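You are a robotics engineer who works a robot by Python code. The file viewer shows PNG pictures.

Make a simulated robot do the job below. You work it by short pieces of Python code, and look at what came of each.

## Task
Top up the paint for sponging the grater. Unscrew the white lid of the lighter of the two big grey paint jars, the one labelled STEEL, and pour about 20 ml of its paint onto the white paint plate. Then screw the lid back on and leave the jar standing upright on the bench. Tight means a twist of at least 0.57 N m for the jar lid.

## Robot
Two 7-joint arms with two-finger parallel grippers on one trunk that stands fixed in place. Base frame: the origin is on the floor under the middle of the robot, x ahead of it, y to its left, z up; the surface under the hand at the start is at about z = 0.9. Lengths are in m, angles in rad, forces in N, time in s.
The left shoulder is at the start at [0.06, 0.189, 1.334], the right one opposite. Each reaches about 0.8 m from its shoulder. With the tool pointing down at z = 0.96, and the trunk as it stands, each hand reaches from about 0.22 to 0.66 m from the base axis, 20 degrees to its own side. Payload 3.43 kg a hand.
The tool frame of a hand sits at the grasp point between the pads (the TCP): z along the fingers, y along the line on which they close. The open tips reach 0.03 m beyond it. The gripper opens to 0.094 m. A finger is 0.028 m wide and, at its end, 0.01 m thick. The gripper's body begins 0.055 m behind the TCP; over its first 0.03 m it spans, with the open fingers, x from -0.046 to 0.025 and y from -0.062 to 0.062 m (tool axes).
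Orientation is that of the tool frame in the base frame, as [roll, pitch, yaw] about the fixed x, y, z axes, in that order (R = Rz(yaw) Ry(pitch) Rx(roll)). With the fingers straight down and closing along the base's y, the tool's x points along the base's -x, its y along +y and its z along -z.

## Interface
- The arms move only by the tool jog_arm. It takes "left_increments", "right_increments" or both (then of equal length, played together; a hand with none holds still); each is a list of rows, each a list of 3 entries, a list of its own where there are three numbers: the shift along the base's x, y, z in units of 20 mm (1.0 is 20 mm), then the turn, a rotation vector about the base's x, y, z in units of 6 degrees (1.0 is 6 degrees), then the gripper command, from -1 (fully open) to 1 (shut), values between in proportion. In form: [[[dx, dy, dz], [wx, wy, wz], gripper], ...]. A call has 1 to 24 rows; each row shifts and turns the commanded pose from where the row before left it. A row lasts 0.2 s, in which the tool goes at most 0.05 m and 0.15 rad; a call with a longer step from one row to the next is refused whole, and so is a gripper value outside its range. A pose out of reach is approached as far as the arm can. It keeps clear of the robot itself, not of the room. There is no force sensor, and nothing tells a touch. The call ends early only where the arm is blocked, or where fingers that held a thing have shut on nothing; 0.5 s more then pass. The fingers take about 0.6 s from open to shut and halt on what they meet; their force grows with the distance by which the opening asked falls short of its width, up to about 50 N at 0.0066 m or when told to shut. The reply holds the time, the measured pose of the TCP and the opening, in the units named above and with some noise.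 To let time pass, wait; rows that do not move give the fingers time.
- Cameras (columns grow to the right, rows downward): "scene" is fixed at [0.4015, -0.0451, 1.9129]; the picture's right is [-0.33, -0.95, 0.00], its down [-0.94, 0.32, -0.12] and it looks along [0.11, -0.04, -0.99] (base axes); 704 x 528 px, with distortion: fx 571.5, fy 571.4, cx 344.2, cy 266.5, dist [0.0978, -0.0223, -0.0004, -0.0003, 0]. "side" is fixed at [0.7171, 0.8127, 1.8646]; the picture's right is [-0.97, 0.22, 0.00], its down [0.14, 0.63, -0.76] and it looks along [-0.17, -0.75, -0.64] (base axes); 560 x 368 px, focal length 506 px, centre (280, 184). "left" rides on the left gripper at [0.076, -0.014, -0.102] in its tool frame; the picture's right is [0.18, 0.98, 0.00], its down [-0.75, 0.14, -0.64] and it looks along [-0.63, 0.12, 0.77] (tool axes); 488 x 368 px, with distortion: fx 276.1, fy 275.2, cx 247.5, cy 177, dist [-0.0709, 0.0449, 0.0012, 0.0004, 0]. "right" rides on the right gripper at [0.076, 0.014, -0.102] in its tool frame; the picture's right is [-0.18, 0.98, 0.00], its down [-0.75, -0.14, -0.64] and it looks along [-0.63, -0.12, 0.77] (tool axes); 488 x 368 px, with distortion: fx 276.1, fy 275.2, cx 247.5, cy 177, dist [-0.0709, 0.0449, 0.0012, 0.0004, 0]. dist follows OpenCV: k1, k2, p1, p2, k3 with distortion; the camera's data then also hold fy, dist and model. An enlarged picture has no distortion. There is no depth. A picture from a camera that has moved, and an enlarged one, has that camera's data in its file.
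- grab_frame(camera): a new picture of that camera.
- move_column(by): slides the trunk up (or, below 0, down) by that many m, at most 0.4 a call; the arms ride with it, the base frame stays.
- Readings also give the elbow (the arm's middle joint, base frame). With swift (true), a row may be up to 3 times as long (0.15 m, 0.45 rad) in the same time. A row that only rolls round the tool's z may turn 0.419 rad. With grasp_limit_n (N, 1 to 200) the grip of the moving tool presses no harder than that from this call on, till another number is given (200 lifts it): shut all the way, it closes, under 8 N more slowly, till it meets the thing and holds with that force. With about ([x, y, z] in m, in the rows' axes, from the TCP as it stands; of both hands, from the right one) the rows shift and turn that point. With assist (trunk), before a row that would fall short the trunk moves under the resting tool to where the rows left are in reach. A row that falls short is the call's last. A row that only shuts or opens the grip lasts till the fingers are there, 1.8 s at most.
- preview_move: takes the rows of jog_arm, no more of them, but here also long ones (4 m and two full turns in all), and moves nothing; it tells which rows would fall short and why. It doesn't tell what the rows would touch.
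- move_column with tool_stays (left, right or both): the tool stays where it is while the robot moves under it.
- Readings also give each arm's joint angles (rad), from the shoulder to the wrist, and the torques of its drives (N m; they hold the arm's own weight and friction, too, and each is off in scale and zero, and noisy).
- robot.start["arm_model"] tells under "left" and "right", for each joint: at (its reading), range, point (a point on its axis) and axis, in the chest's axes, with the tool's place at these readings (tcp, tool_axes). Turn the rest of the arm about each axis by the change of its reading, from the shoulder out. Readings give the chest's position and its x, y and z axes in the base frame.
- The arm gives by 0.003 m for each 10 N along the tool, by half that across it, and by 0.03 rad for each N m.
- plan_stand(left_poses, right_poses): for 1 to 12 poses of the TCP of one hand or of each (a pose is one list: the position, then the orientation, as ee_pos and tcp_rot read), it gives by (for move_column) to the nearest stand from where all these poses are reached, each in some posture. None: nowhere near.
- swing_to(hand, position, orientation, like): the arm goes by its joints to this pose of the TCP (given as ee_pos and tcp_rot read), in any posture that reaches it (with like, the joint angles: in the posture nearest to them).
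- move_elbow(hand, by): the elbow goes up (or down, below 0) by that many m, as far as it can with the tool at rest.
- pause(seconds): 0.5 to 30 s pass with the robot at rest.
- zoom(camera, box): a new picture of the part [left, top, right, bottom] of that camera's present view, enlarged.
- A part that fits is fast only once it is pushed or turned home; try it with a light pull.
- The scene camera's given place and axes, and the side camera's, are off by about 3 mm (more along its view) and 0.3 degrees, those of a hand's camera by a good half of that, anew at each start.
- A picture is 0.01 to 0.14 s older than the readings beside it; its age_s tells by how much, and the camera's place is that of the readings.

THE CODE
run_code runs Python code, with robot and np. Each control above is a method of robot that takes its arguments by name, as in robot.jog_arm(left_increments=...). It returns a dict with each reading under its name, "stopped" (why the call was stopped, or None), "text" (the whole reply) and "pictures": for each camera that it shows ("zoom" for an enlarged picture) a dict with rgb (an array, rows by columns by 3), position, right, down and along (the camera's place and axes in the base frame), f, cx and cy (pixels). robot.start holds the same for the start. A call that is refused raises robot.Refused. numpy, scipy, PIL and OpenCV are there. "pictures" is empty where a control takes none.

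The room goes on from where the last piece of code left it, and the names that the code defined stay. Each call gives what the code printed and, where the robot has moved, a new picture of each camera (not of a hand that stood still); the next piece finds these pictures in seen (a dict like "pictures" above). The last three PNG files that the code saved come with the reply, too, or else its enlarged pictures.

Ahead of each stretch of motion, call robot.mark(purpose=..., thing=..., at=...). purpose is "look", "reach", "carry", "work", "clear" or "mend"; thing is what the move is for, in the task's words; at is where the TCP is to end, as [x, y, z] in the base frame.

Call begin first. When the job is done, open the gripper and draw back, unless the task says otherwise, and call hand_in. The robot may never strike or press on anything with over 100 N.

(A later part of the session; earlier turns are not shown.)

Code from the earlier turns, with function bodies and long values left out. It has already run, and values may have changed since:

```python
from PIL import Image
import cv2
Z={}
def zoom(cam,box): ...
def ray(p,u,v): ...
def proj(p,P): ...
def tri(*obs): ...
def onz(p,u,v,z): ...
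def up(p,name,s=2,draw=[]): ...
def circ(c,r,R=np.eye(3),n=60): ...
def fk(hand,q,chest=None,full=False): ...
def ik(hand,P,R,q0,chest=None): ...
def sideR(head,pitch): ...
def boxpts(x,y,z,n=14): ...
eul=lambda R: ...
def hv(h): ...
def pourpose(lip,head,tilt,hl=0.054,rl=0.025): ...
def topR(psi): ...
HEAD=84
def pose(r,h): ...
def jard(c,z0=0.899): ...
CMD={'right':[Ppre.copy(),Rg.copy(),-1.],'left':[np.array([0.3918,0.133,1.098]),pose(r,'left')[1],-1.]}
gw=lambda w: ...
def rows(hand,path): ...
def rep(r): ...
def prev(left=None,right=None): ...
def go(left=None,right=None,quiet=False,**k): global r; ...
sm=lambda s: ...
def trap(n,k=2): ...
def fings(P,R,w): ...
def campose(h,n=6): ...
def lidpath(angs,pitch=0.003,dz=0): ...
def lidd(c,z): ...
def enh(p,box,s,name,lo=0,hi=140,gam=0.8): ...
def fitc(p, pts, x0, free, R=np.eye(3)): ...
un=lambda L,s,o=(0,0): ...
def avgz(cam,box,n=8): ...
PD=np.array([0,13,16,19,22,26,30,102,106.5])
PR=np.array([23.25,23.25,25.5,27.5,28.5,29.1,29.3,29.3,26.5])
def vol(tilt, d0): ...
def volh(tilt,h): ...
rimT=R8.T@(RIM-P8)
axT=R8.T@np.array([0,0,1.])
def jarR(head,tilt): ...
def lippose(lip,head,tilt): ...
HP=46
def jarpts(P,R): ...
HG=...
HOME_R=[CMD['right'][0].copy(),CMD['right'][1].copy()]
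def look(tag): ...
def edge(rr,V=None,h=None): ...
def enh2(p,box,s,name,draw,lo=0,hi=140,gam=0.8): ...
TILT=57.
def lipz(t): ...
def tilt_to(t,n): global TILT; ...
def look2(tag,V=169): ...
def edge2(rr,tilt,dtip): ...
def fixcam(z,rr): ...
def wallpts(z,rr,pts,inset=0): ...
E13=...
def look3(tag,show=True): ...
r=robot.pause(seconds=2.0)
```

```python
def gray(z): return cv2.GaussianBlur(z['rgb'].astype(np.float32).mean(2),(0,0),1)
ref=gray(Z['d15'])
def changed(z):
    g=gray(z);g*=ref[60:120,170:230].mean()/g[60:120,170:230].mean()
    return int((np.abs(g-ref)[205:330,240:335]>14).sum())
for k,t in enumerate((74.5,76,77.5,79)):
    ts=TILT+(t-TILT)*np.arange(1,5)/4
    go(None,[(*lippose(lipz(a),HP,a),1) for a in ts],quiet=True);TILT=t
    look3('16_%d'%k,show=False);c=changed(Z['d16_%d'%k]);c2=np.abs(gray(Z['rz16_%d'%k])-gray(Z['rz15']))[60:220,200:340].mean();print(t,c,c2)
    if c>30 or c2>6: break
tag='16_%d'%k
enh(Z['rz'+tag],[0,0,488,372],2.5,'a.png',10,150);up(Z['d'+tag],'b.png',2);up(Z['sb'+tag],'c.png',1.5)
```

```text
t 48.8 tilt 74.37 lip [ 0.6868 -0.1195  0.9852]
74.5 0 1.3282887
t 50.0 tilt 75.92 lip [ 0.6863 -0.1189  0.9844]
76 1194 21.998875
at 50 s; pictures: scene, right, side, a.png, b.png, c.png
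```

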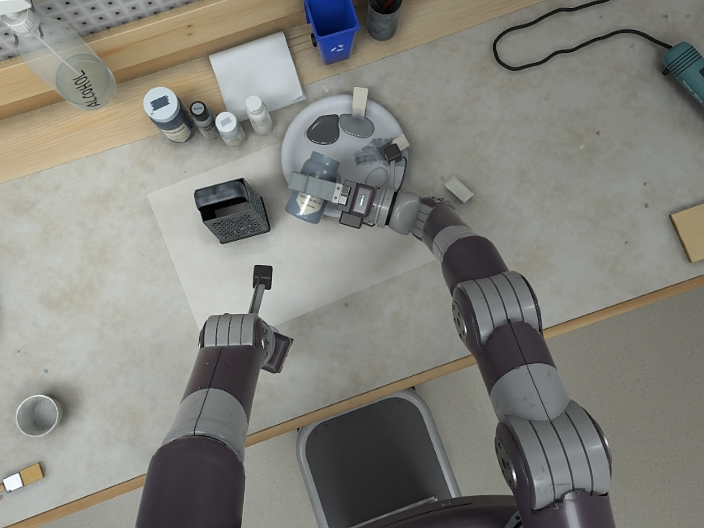

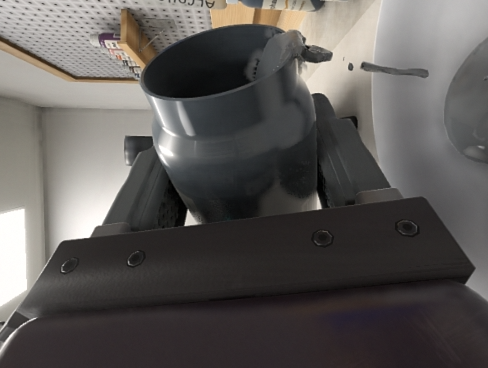

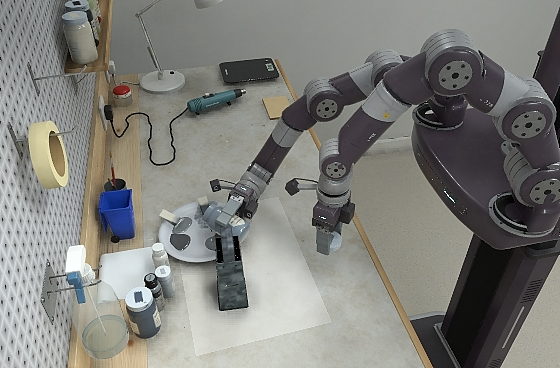

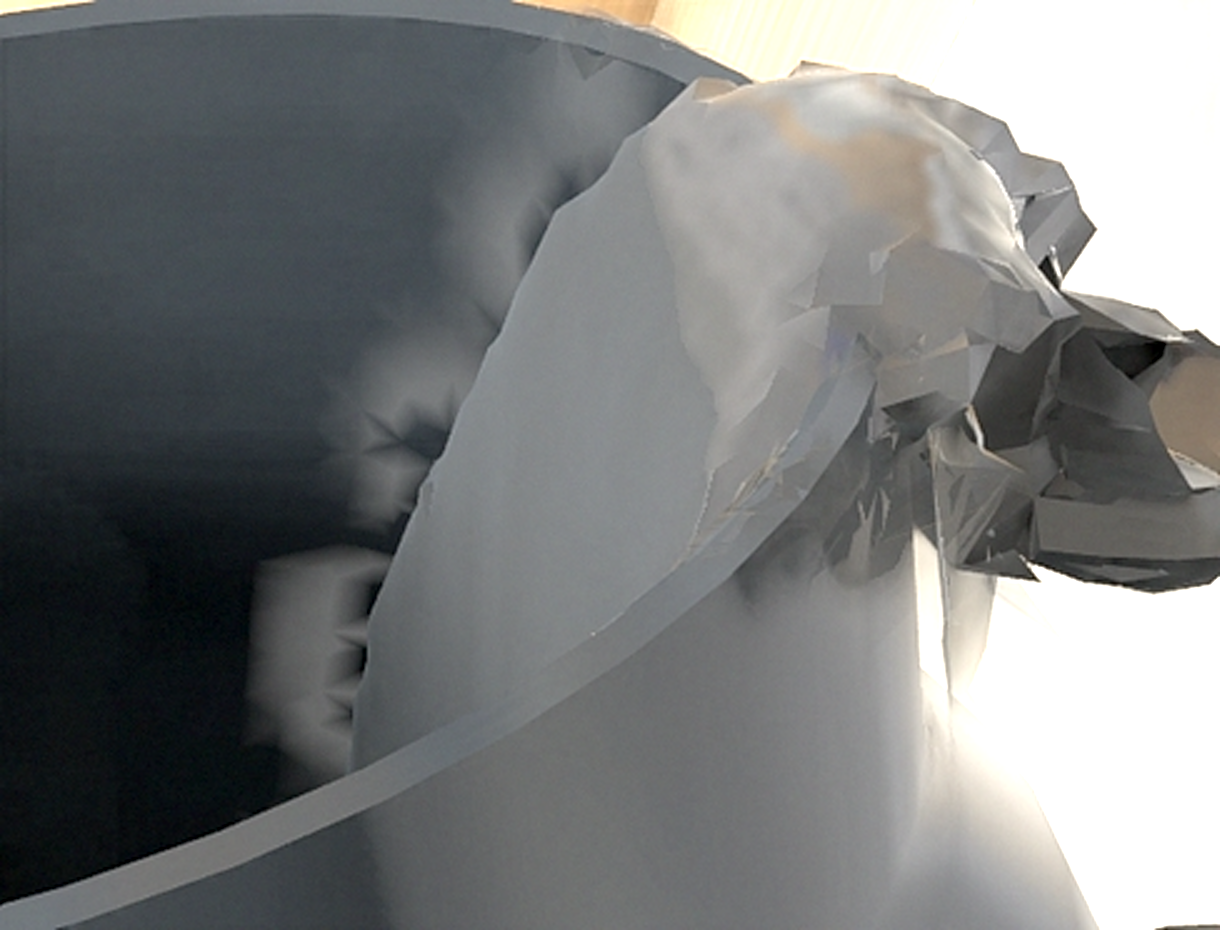

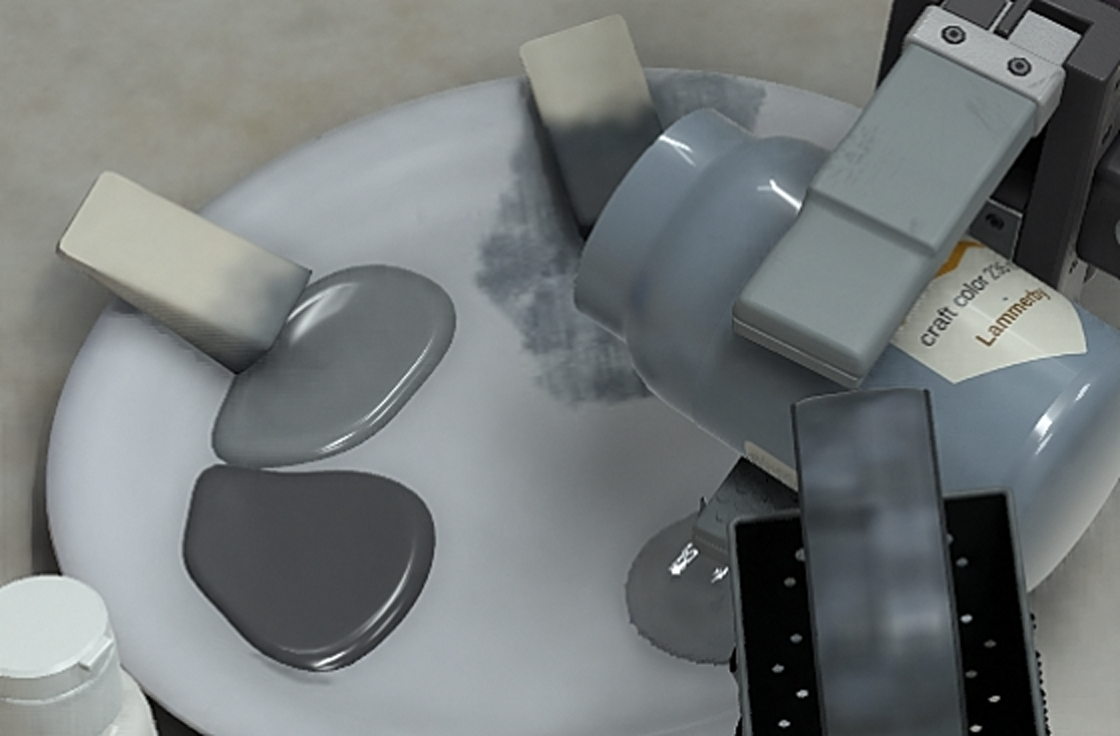

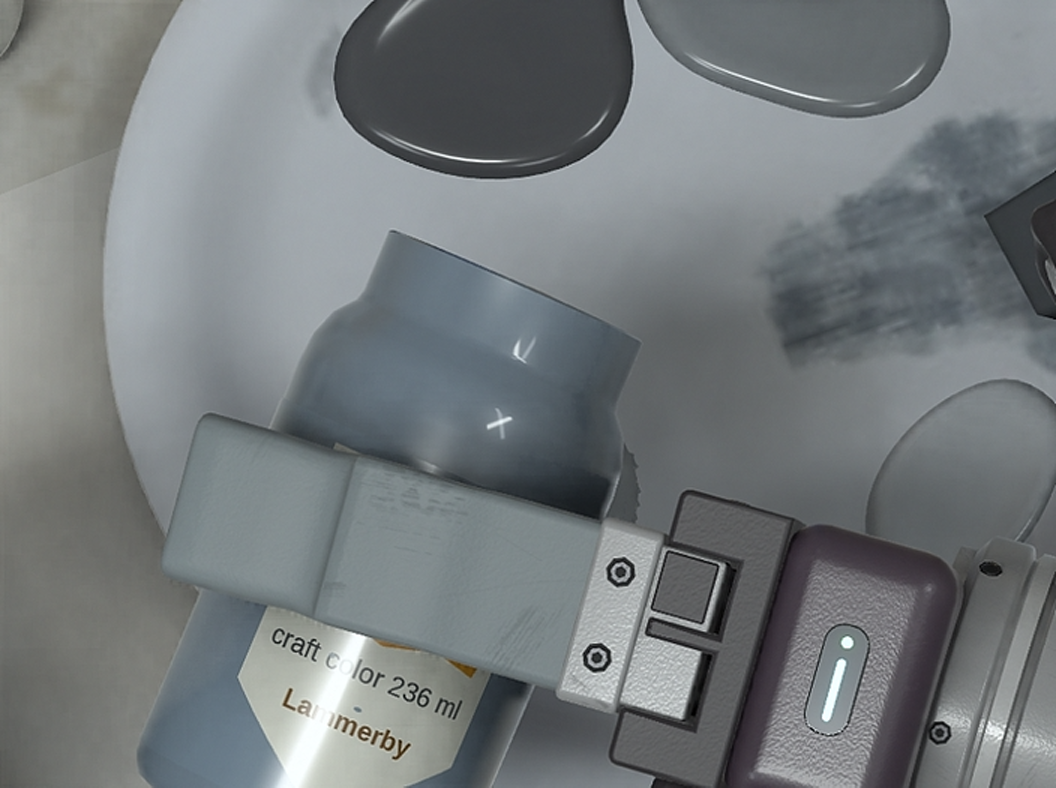

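```python
Z['rf16']=seen['right']
def stream(p):
    g=p['rgb'].astype(np.float32).mean(2)[40:110,380:435]
    return float((g<0.72*np.median(g,0)).sum(0).mean())
f=robot.grab_frame(camera='right')['pictures']['right'];Z['rf17']=f
print(stream(Z['rf16']),stream(f))
if stream(f)>1.0:
    tilt_to(70,3)
look3('17',show=False)
Z['rp17']=robot.zoom(camera='right',box=[248,0,488,180])['pictures']['zoom']
enh(Z['rz17'],[0,0,488,372],2.5,'a.png',10,150);up(Z['d17'],'b.png',2);up(Z['rp17'],'c.png',2.5)
```

```text
4.2727272727272725 2.3636363636363638
t 55.3 stopped None chest [0.0041, -0.0001, 1.253]
left [0.4335 0.0758 1.0617] err mm [-1.5  0.8 -0.3] rot deg [ 0.28  0.37 -0.14] w 0.0539 
   q [-0.297, 0.494, 0.312, 1.766, -0.005, 0.571, 2.726] tq [1.12, -7.24, -10.17, -4.53, 0.02, -0.01, -0.1]
right [ 0.6505 -0.0727  0.9928] err mm [ 0.6 -0.3 -1.3] rot deg [ 0.22  0.09 -0.04] w 0.0629 
   q [0.101, 1.368, 0.38, 0.878, -1.114, -1.278, -1.457] tq [0.08, -19.47, -8.37, -2.64, 0.83, -1.05, 0.0]
t 55.3 tilt 70.1 lip [ 0.6885 -0.1193  0.9878]
at 56 s; pictures: scene, right, side, a.png, b.png, c.png
```

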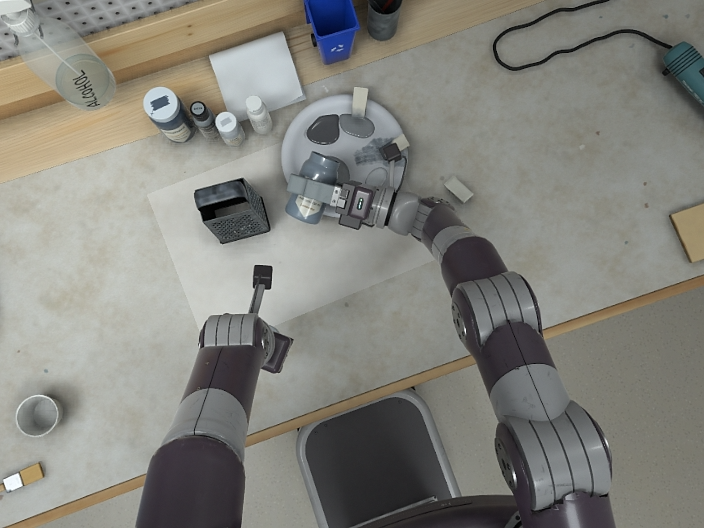

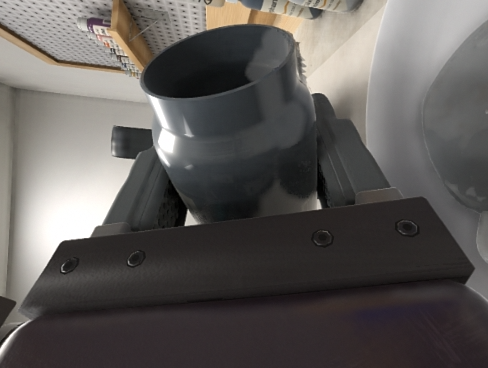

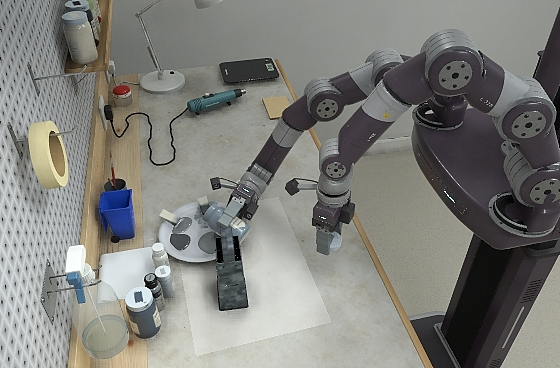

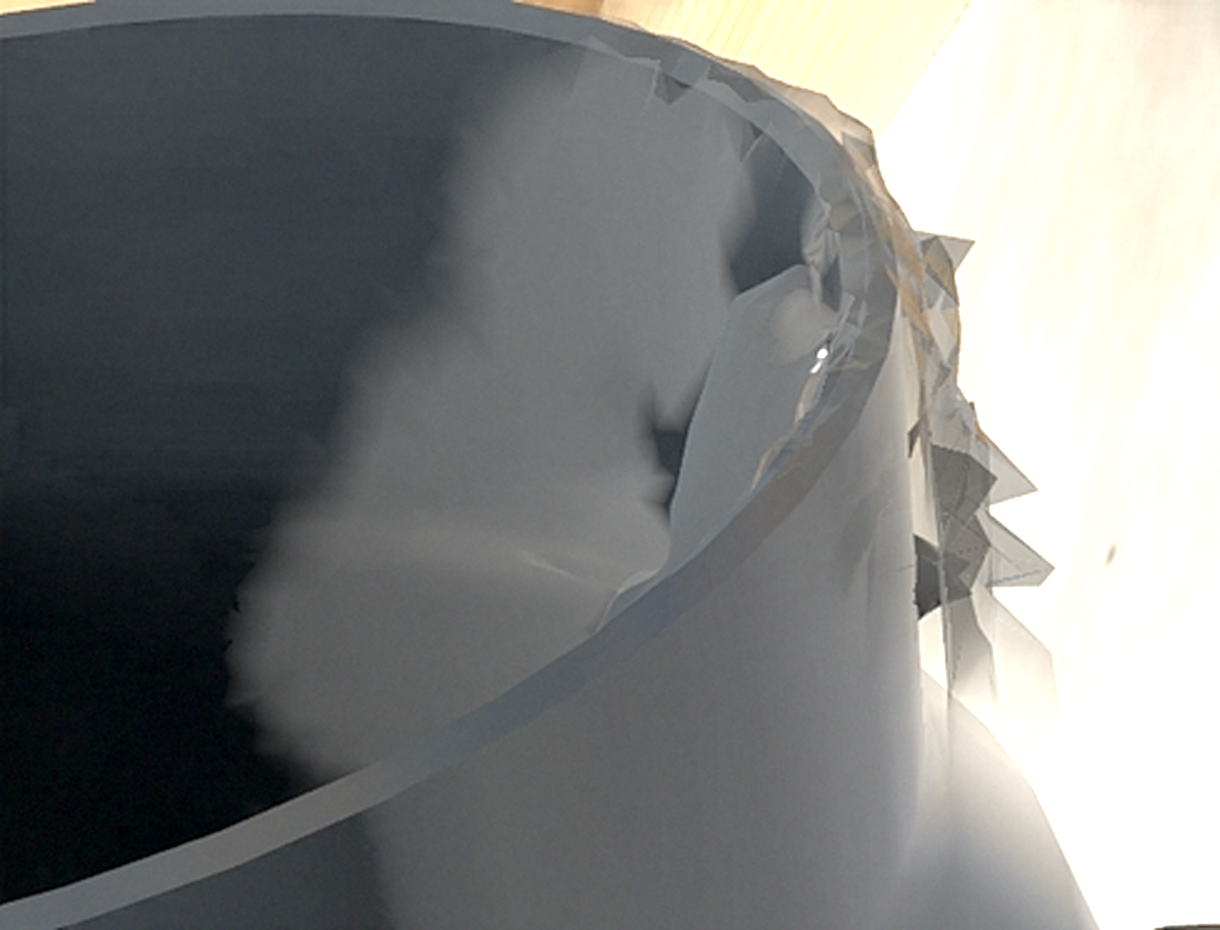

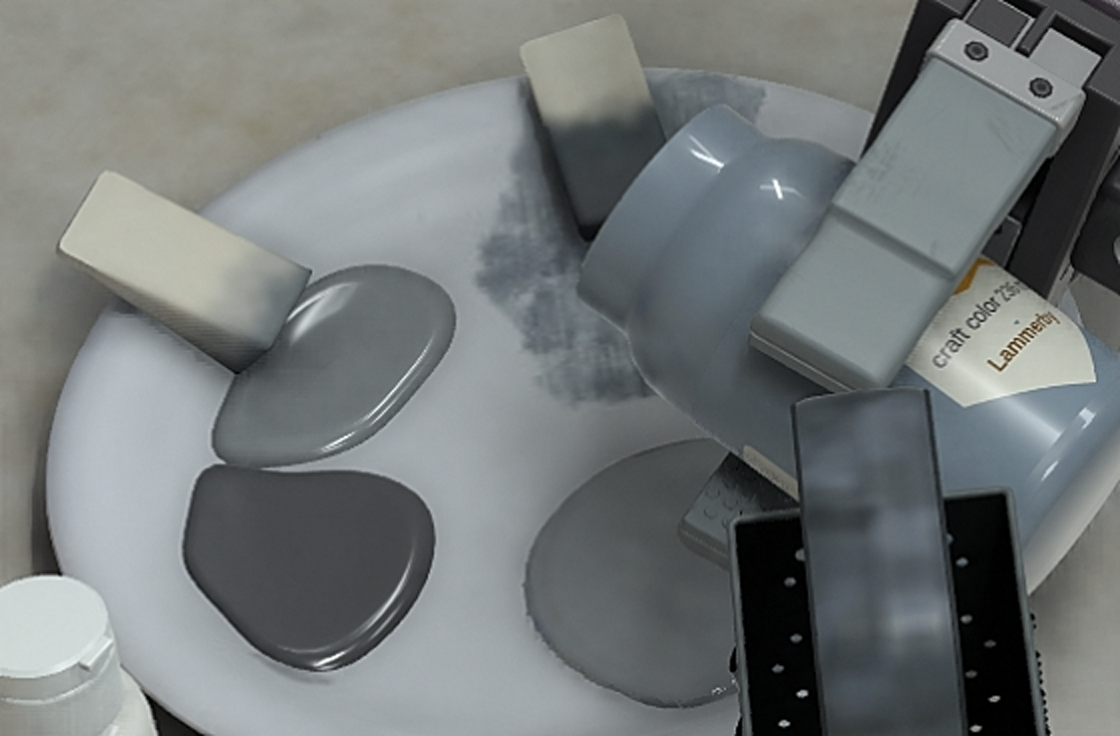

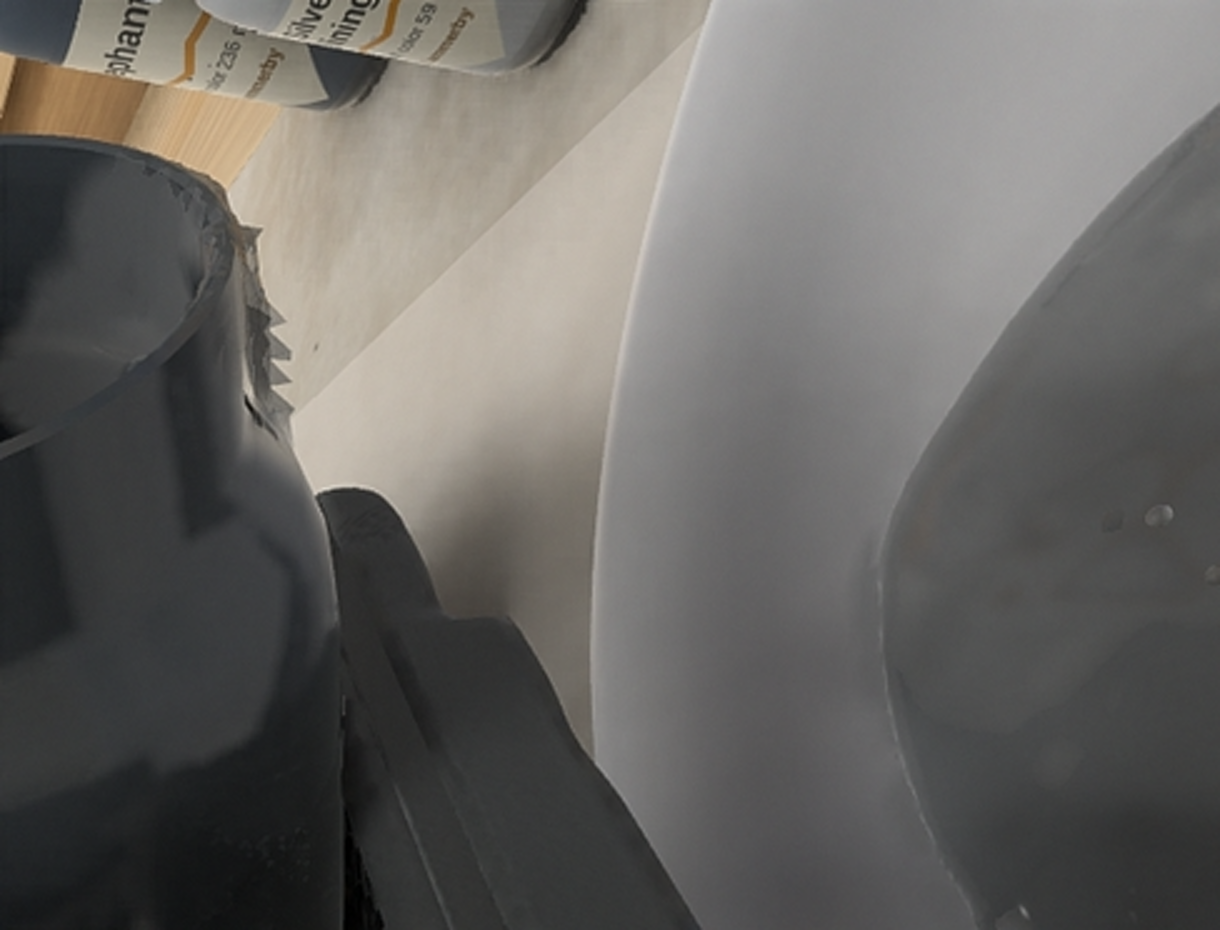

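```python
look3('18',show=False)
Z['rp18']=robot.zoom(camera='right',box=[368,0,488,230])['pictures']['zoom']
E16=un([(556,210),(530,270),(487,352),(455,420),(421,490),(385,575),(369,630),(353,730),(352,770)],2.5)
E17=un([(734,297),(712,360),(692,420),(677,490),(667,565),(630,582),(608,605),(595,630)],2.5)
for nm,E,z,rr in (('13',E13,Z['rz13'],Z['R13']),('16',E16,Z['rz16_1'],Z['R16_1']),('17',E17,Z['rz17'],Z['R17'])):
    for ins in (0,1):
        W=wallpts(z,rr,E,ins);k,b_=np.polyfit(W[:,0],W[:,1],1);te=np.degrees(np.arctan(-1/k))
        print(nm,ins,'tilt_eff',te.round(1),'u0',b_.round(2),'V',round(vol(te,-b_/k),1),'res',(W[:,1]-k*W[:,0]-b_).round(2))
pe=un([(525,585),(540,530),(580,485),(640,452),(705,439),(540,637),(590,682),(660,707),(720,700)],2)
print(fitc(Z['d17'],pe,[.685,-.11,.903,.045],[0,1,3]))
pe=un([(627,595),(640,555),(690,517),(640,632),(680,656),(725,663)],2)
print(fitc(Z['d17'],pe,[.685,-.11,.903,.025],[0,1,3]))
enh(Z['rz18'],[0,0,488,372],2.5,'a.png',10,150);up(Z['d18'],'b.png',2);up(Z['sb18'],'c.png',1.5)
```

```text
t 55.3 tilt 70.1 lip [ 0.6885 -0.1193  0.9878]
13 0 tilt_eff 63.2 u0 24.72 V 150.1 res [ 0.17 -0.08 -0.13  0.01  0.04  0.12  0.03 -0.24 -0.12  0.2 ]
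13 1 tilt_eff 64.4 u0 23.78 V 147.4 res [-0.12 -0.02  0.01  0.17  0.21  0.08 -0.14 -0.31 -0.09  0.2 ]
16 0 tilt_eff 67.9 u0 18.98 V 151.8 res [ 0.52  0.38 -0.04 -0.34 -0.66 -0.41 -0.25  0.23  0.58]
16 1 tilt_eff 68.1 u0 18.68 V 152.4 res [ 0.51  0.38 -0.02 -0.31 -0.68 -0.47 -0.24  0.24  0.58]
17 0 tilt_eff 74.7 u0 22.96 V 89.8 res [-0.02 -0.06 -0.12 -0.04  0.51  0.07 -0.14 -0.21]
17 1 tilt_eff 74.7 u0 22.52 V 92.2 res [-0.07 -0.04 -0.04  0.06  0.28 -0.02 -0.11 -0.07]
(array([ 0.6838, -0.1098,  0.903 ,  0.0392]), np.float64(1.89))
(array([ 0.6791, -0.1039,  0.903 ,  0.0227]), np.float64(0.65))
at 60 s; pictures: a.png, b.png, c.png
```

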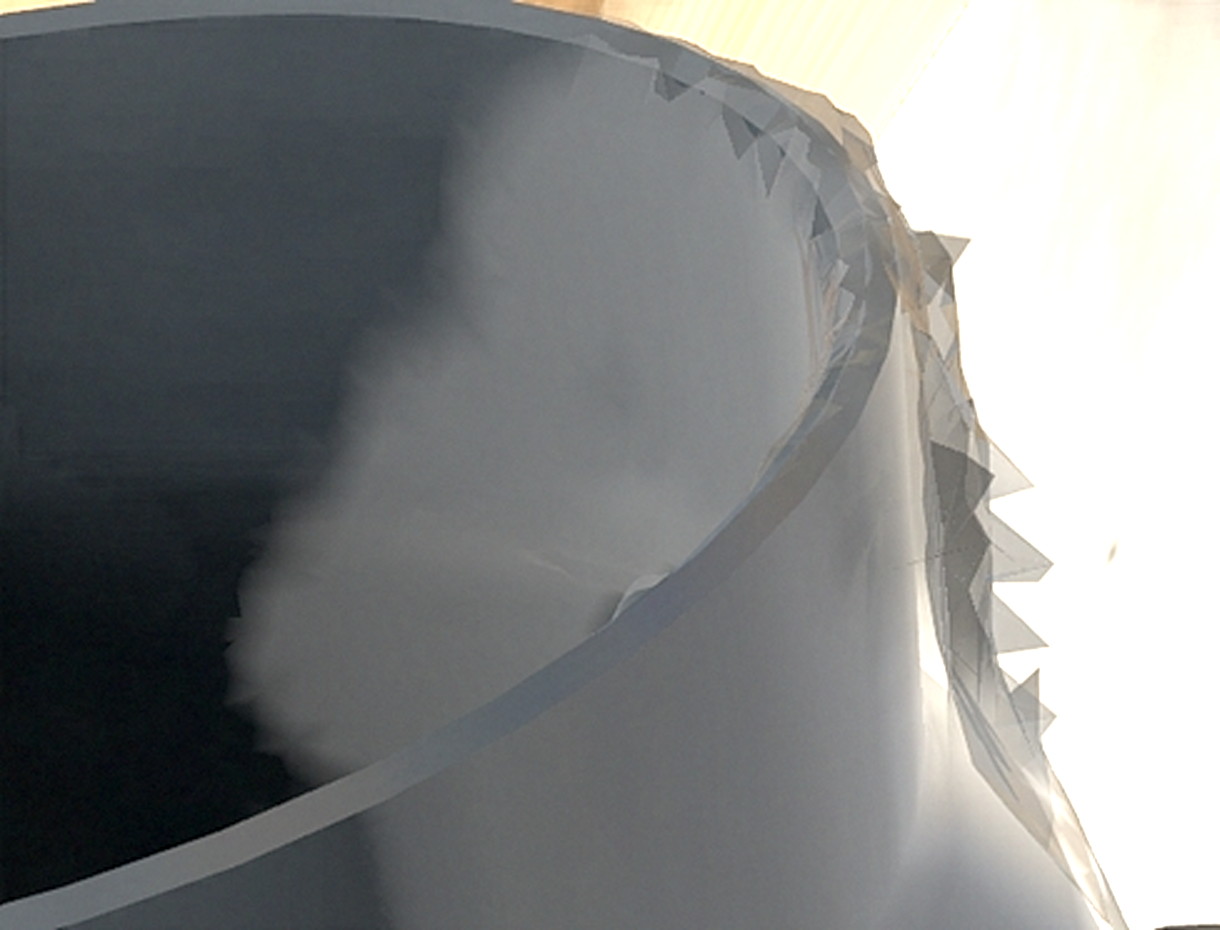

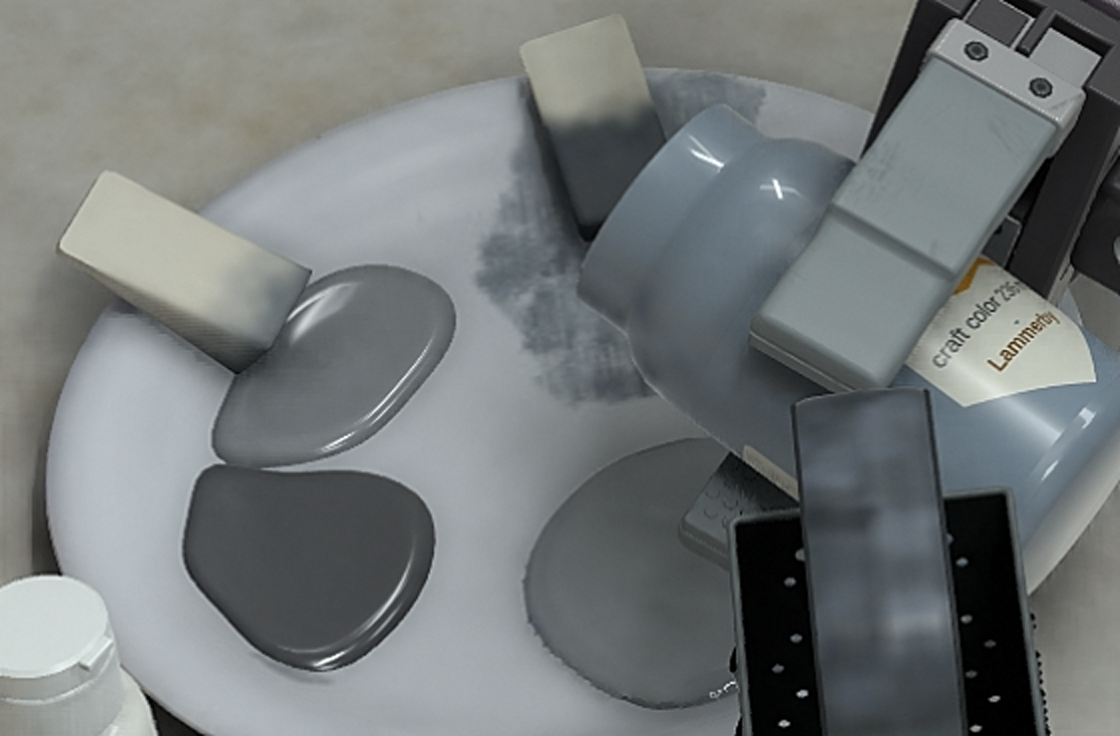

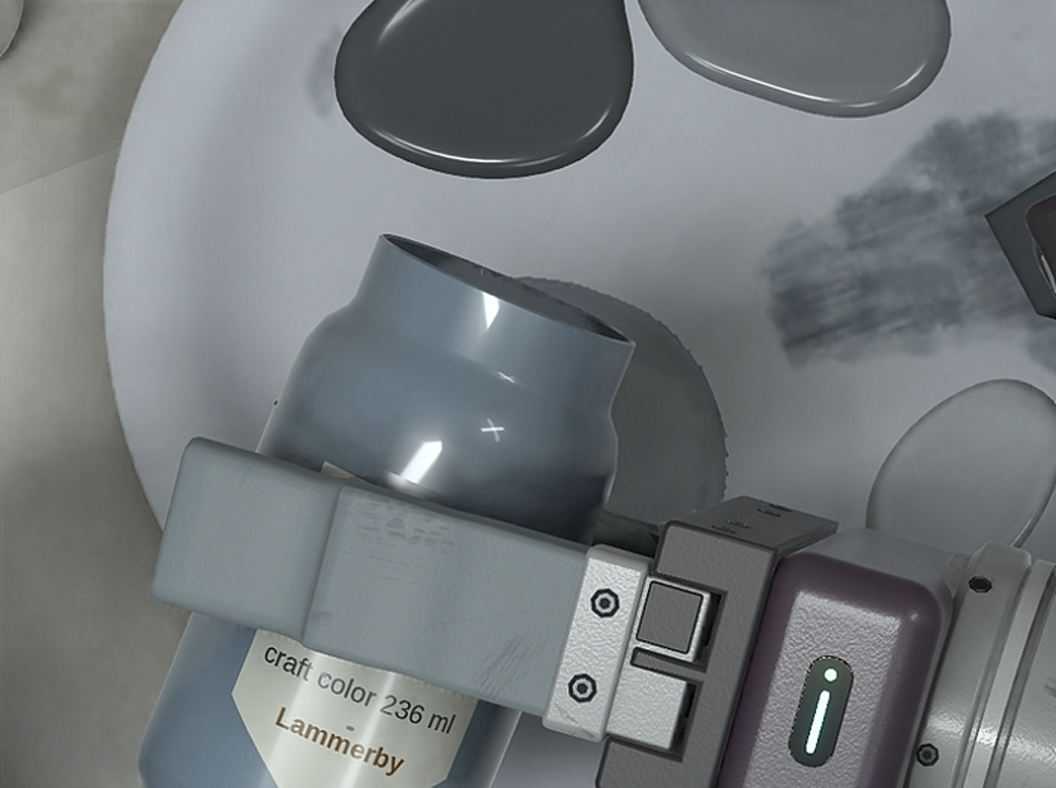

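```python
Z['rp19']=robot.zoom(camera='right',box=[398,60,488,150])['pictures']['zoom']
Z['rp19b']=robot.zoom(camera='right',box=[368,10,488,220])['pictures']['zoom']
enh(Z['rp19'],[0,0,488,372],2.2,'a.png',30,130);enh(Z['rp19b'],[0,0,488,372],2.5,'b.png',30,150)
Image.fromarray(cv2.resize(np.vstack([Z['rf16']['rgb'][0:200,260:488],Z['rf17']['rgb'][0:200,260:488]]),None,fx=3,fy=3,interpolation=cv2.INTER_CUBIC)).save('c.png')
```

```text
at 61 s; pictures: a.png, b.png, c.png
```

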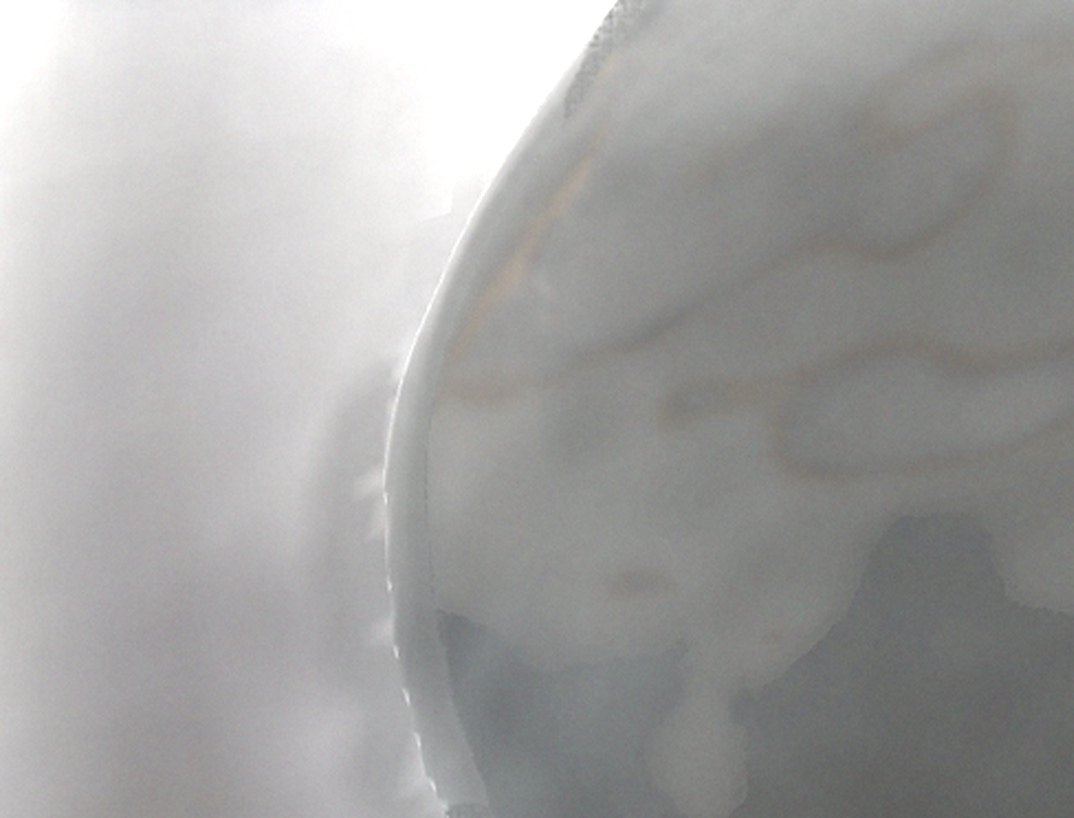

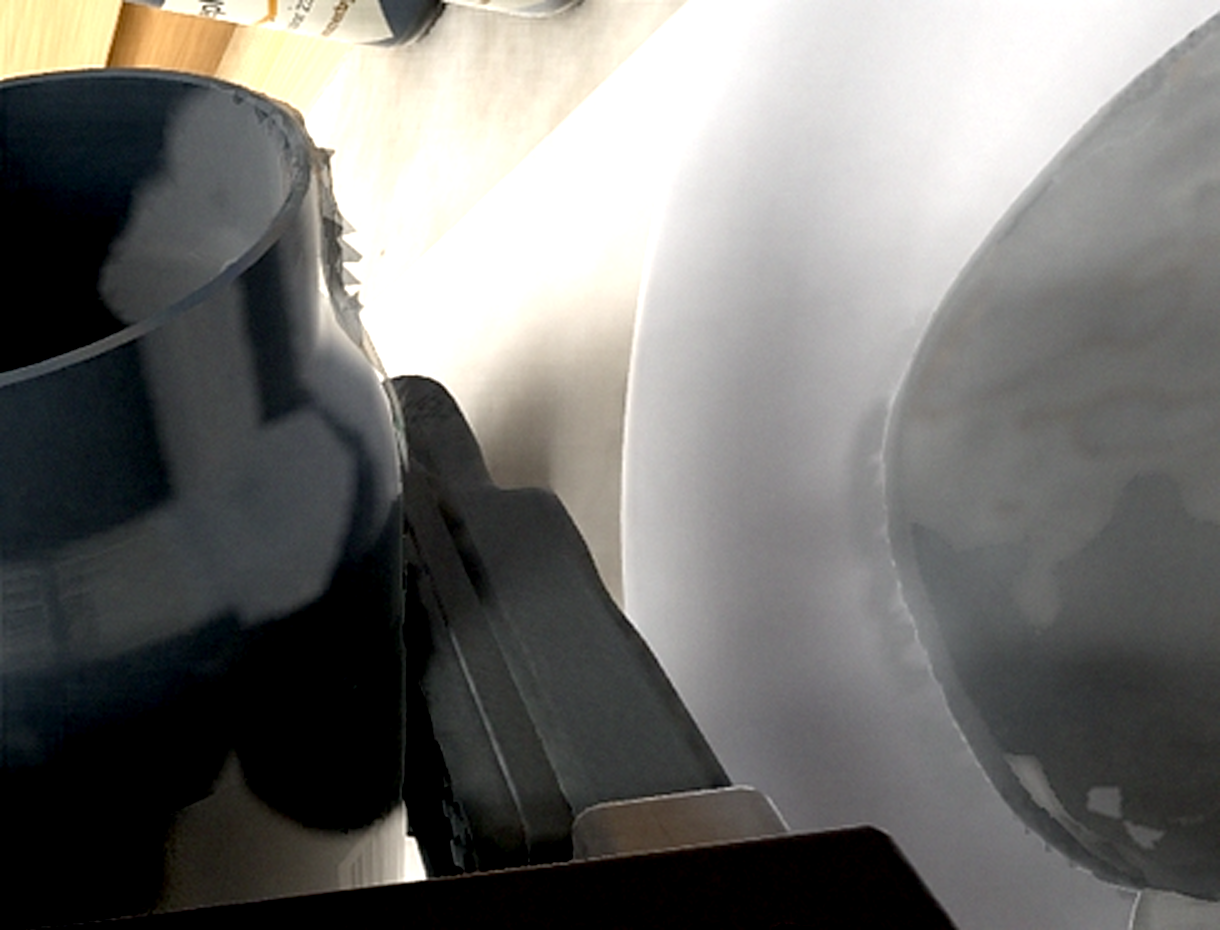

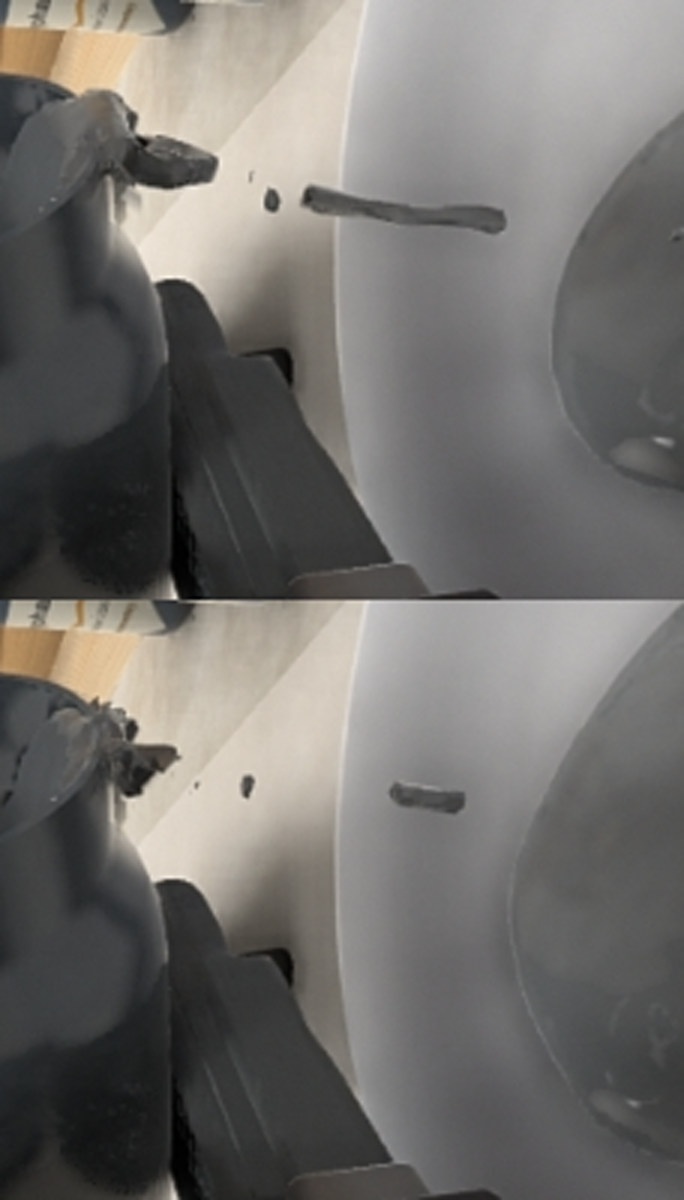

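```python
E18=un([(668,573),(643,577),(628,592),(614,612),(597,630)],2.5)
W=wallpts(Z['rz18'],Z['R18'],E18,0);print(W.round(2),[round(volh(70.1,h),1) for h in W[:,3]])
W=wallpts(Z['rz13'],Z['R13'],E13,0);print(W.round(2),[round(volh(68.86,h),1) for h in W[:,3]])
W=wallpts(Z['rz16_1'],Z['R16_1'],E16,0);print(W.round(2),[round(volh(75.92,h),1) for h in W[:,3]])
p16=un([(683,105),(630,165),(580,240),(555,310),(553,380),(575,440),(620,477),(680,492)],3,(260,0))
p17=un([(675,3),(610,95),(555,190),(520,260),(510,330),(530,410),(580,500),(640,548)],3,(260,0))
print(fitc(Z['rf16'],p16,[.68,-.105,.904,.025],[0,1,3]),fitc(Z['rf17'],p17,[.68,-.105,.904,.035],[0,1,3]))
im=np.hstack([Z[k]['rgb'][20:100,225:305] for k in ('rf16','rf17')]);enh({'rgb':im},[0,0,160,80],10,'a.png',10,130)
```

```text
[[15.12 19.51 15.36 -1.63]
 [15.98 18.86 17.13 -1.32]
 [17.13 18.44 18.69 -1.31]
 [18.5  18.   20.34 -1.37]
 [19.55 17.46 21.48 -1.21]] [106.9, 108.7, 108.7, 108.4, 109.3]
[[ 4.84 22.43  6.09 -0.99]
 [ 6.12 21.54  8.73 -0.61]
 [ 7.54 20.77 10.43 -0.41]
 [ 9.5  19.92 11.99 -0.32]
 [11.51 18.93 13.49 -0.12]
 [13.66 17.93 15.56  0.04]
 [15.91 16.69 19.19  0.38]
 [17.39 15.67 21.28  0.79]
 [20.29 14.33 23.97  1.  ]
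 [23.12 13.21 25.43  1.02]] [118.1, 120.1, 121.3, 121.8, 122.9, 123.8, 125.7, 128.1, 129.3, 129.4]
[[ 4.56 17.65 15.13  4.33]
 [ 6.34 16.79 16.08  4.73]
 [ 8.87 15.34 17.47  5.51]
 [10.99 14.18 18.42  6.12]
 [13.38 12.89 19.69  6.79]
 [17.93 11.3  24.29  7.23]
 [20.42 10.45 25.93  7.45]
 [24.39  9.32 27.3   7.58]
 [25.97  9.03 27.65  7.48]] [105.3, 107.6, 112.2, 115.8, 119.7, 122.3, 123.6, 124.4, 123.7]
(array([ 0.6787, -0.1061,  0.904 ,  0.0252]), np.float64(1.79)) (array([ 0.6822, -0.1109,  0.904 ,  0.0376]), np.float64(2.36))
at 61 s; pictures: a.png
```

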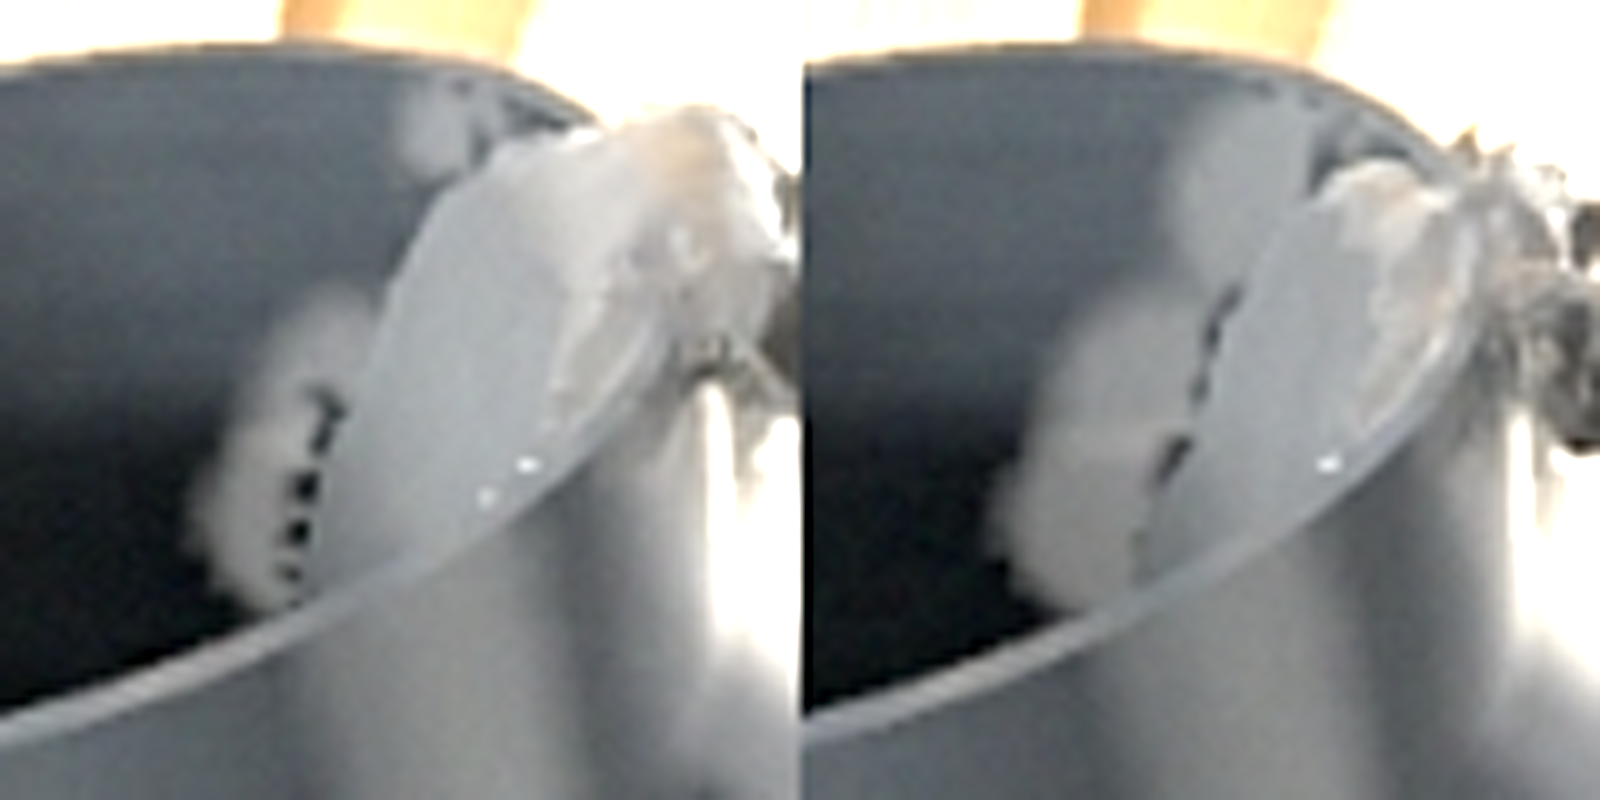

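```python
for k,E in (('rf16',[(335,470),(320,540),(312,590)]),('rf17',[(385,470),(355,520),(348,570)])):
    W=wallpts(fixcam(Z[k],Z['R16_1']),Z['R16_1'],un(E,10,(225,20)),0);print(k,[round(volh(75.92,h),1) for h in W[:,3]])
P0=CMD['right'][0].copy();PH=HOME_R[0];N=30;Rr_=[]
for i in range(N):
    tl=70*(1-sm((i+1)/15));s=sm((i-8)/16);sy=sm((i-11)/13)
    z=P0[2]+0.004*sm((i+1)/6);z=z+(PH[2]-z)*sm((i-18)/11)
    Rr_.append((np.array([P0[0]+(PH[0]-P0[0])*s,P0[1]+(PH[1]-P0[1])*sy,z]),jarR(HP+(HEAD-HP)*s,tl),1))
for P,R,_ in Rr_:
    A=np.vstack([jarpts(P,R),P+HG@R.T]);dg=np.linalg.norm(A-np.clip(A,[.62,.011,.9],[.70,.115,1.1]),axis=1).min()
    over=A[np.hypot(A[:,0]-.706,A[:,1]+.15)<.122]
    print(P.round(3),A[:,2].min().round(3),over[:,2].min().round(3) if len(over) else None,dg.round(3))
t=prev(None,Rr_[:9])
```

```text
rf16 [118.1, 118.9, 119.4]
rf17 [106.9, 111.3, 111.2]
[ 0.65  -0.072  0.994] 0.941 0.941 0.03
[ 0.65  -0.072  0.995] 0.942 0.942 0.03
[ 0.65  -0.072  0.996] 0.943 0.943 0.031
[ 0.65  -0.072  0.997] 0.942 0.945 0.032
[ 0.65  -0.072  0.998] 0.94 0.94 0.032
[ 0.65  -0.072  0.998] 0.938 0.938 0.03
[ 0.65  -0.072  0.998] 0.936 0.936 0.028
[ 0.65  -0.072  0.998] 0.935 0.935 0.027
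[ 0.65  -0.072  0.998] 0.936 0.936 0.027
[ 0.648 -0.072  0.998] 0.937 0.937 0.027
[ 0.643 -0.072  0.998] 0.938 0.938 0.027
[ 0.636 -0.072  0.998] 0.94 0.94 0.028
[ 0.626 -0.072  0.998] 0.942 0.942 0.03
[ 0.615 -0.069  0.998] 0.943 0.943 0.037
[ 0.602 -0.066  0.998] 0.944 0.944 0.043
[ 0.589 -0.061  0.998] 0.944 0.944 0.047
[ 0.575 -0.056  0.998] 0.944 0.981 0.049
[ 0.561 -0.051  0.998] 0.944 0.989 0.048
[ 0.547 -0.045  0.998] 0.944 None 0.045
[ 0.534 -0.04   0.997] 0.943 None 0.044
[ 0.523 -0.035  0.994] 0.94 None 0.049
[ 0.513 -0.03   0.99 ] 0.936 None 0.055
[ 0.506 -0.027  0.985] 0.931 None 0.062
[ 0.501 -0.025  0.98 ] 0.925 None 0.066
[ 0.499 -0.024  0.974] 0.919 None 0.068
[ 0.499 -0.024  0.968] 0.914 None 0.068
[ 0.499 -0.024  0.963] 0.908 None 0.068
[ 0.499 -0.024  0.959] 0.904 None 0.068
[ 0.499 -0.024  0.956] 0.902 None 0.068
[ 0.499 -0.024  0.955] 0.901 None 0.068
every row is in reach
at 61 s; pictures: scene, side
```

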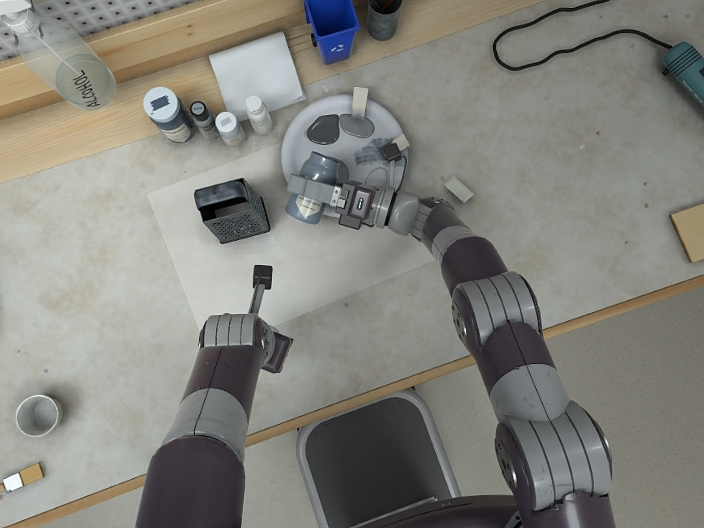

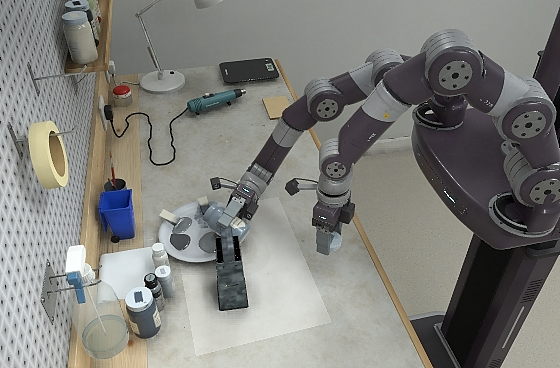

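```python
robot.mark(purpose='carry',thing='STEEL paint jar',at=PH.tolist())
if 'every row' in prev(None,Rr_[:24]):
    go(None,Rr_[:24])
    if not r['stopped']: go(None,Rr_[24:])
    Z['s20']=zoom('scene',[262,240,378,327]);Z['sp20']=zoom('scene',[255,95,445,240]);Z['r20']=zoom('right',[80,0,380,230]);r20=r
    enh(Z['s20'],[205,130,465,390],4.5,'a.png',20,140);up(Z['sp20'],'b.png',1.6);up(Z['r20'],'c.png',2.5)
```

```text
every row is in reach
t 66.0 stopped None chest [0.0025, -0.0001, 1.2564]
left [0.4336 0.0759 1.0617] err mm [-1.4  0.9 -0.3] rot deg [ 0.28  0.37 -0.14] w 0.0539 
   q [-0.295, 0.497, 0.318, 1.763, -0.005, 0.567, 2.726] tq [0.91, -7.36, -9.89, -4.85, 0.07, 0.02, -0.06]
right [ 0.502  -0.024   0.9795] err mm [ 1.   0.7 -0. ] rot deg [-0.02 -0.05  0.22] w 0.0629 
   q [0.087, 1.148, 0.654, 0.979, -1.597, -1.431, -2.782] tq [-0.46, -17.22, -6.74, -1.15, 0.6, -0.97, 0.02]
t 67.4 stopped None chest [0.0024, -0.0001, 1.2564]
left [0.4335 0.0758 1.0617] err mm [-1.5  0.8 -0.3] rot deg [ 0.28  0.37 -0.14] w 0.0539 
   q [-0.295, 0.497, 0.318, 1.763, -0.005, 0.567, 2.726] tq [1.52, -7.39, -10.26, -4.95, 0.03, 0.01, -0.12]
right [ 0.5002 -0.0239  0.9561] err mm [ 0.9 -0.   0.9] rot deg [-0.02 -0.05 -0.32] w 0.0629 
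   q [0.087, 1.236, 0.639, 0.918, -1.595, -1.431, -2.791] tq [-0.06, -17.74, -6.72, -1.26, 0.6, -0.95, -0.03]
scene [262, 240, 378, 327] 3450.0 497.5 160.0 (525, 704, 3)
scene [255, 95, 445, 240] 2088.9 330.8 621.3 (525, 704, 3)
right [80, 0, 380, 230] 432.7 272.5 287.2 (372, 488, 3)
at 68 s; pictures: scene, right, side, a.png, b.png, c.png
```

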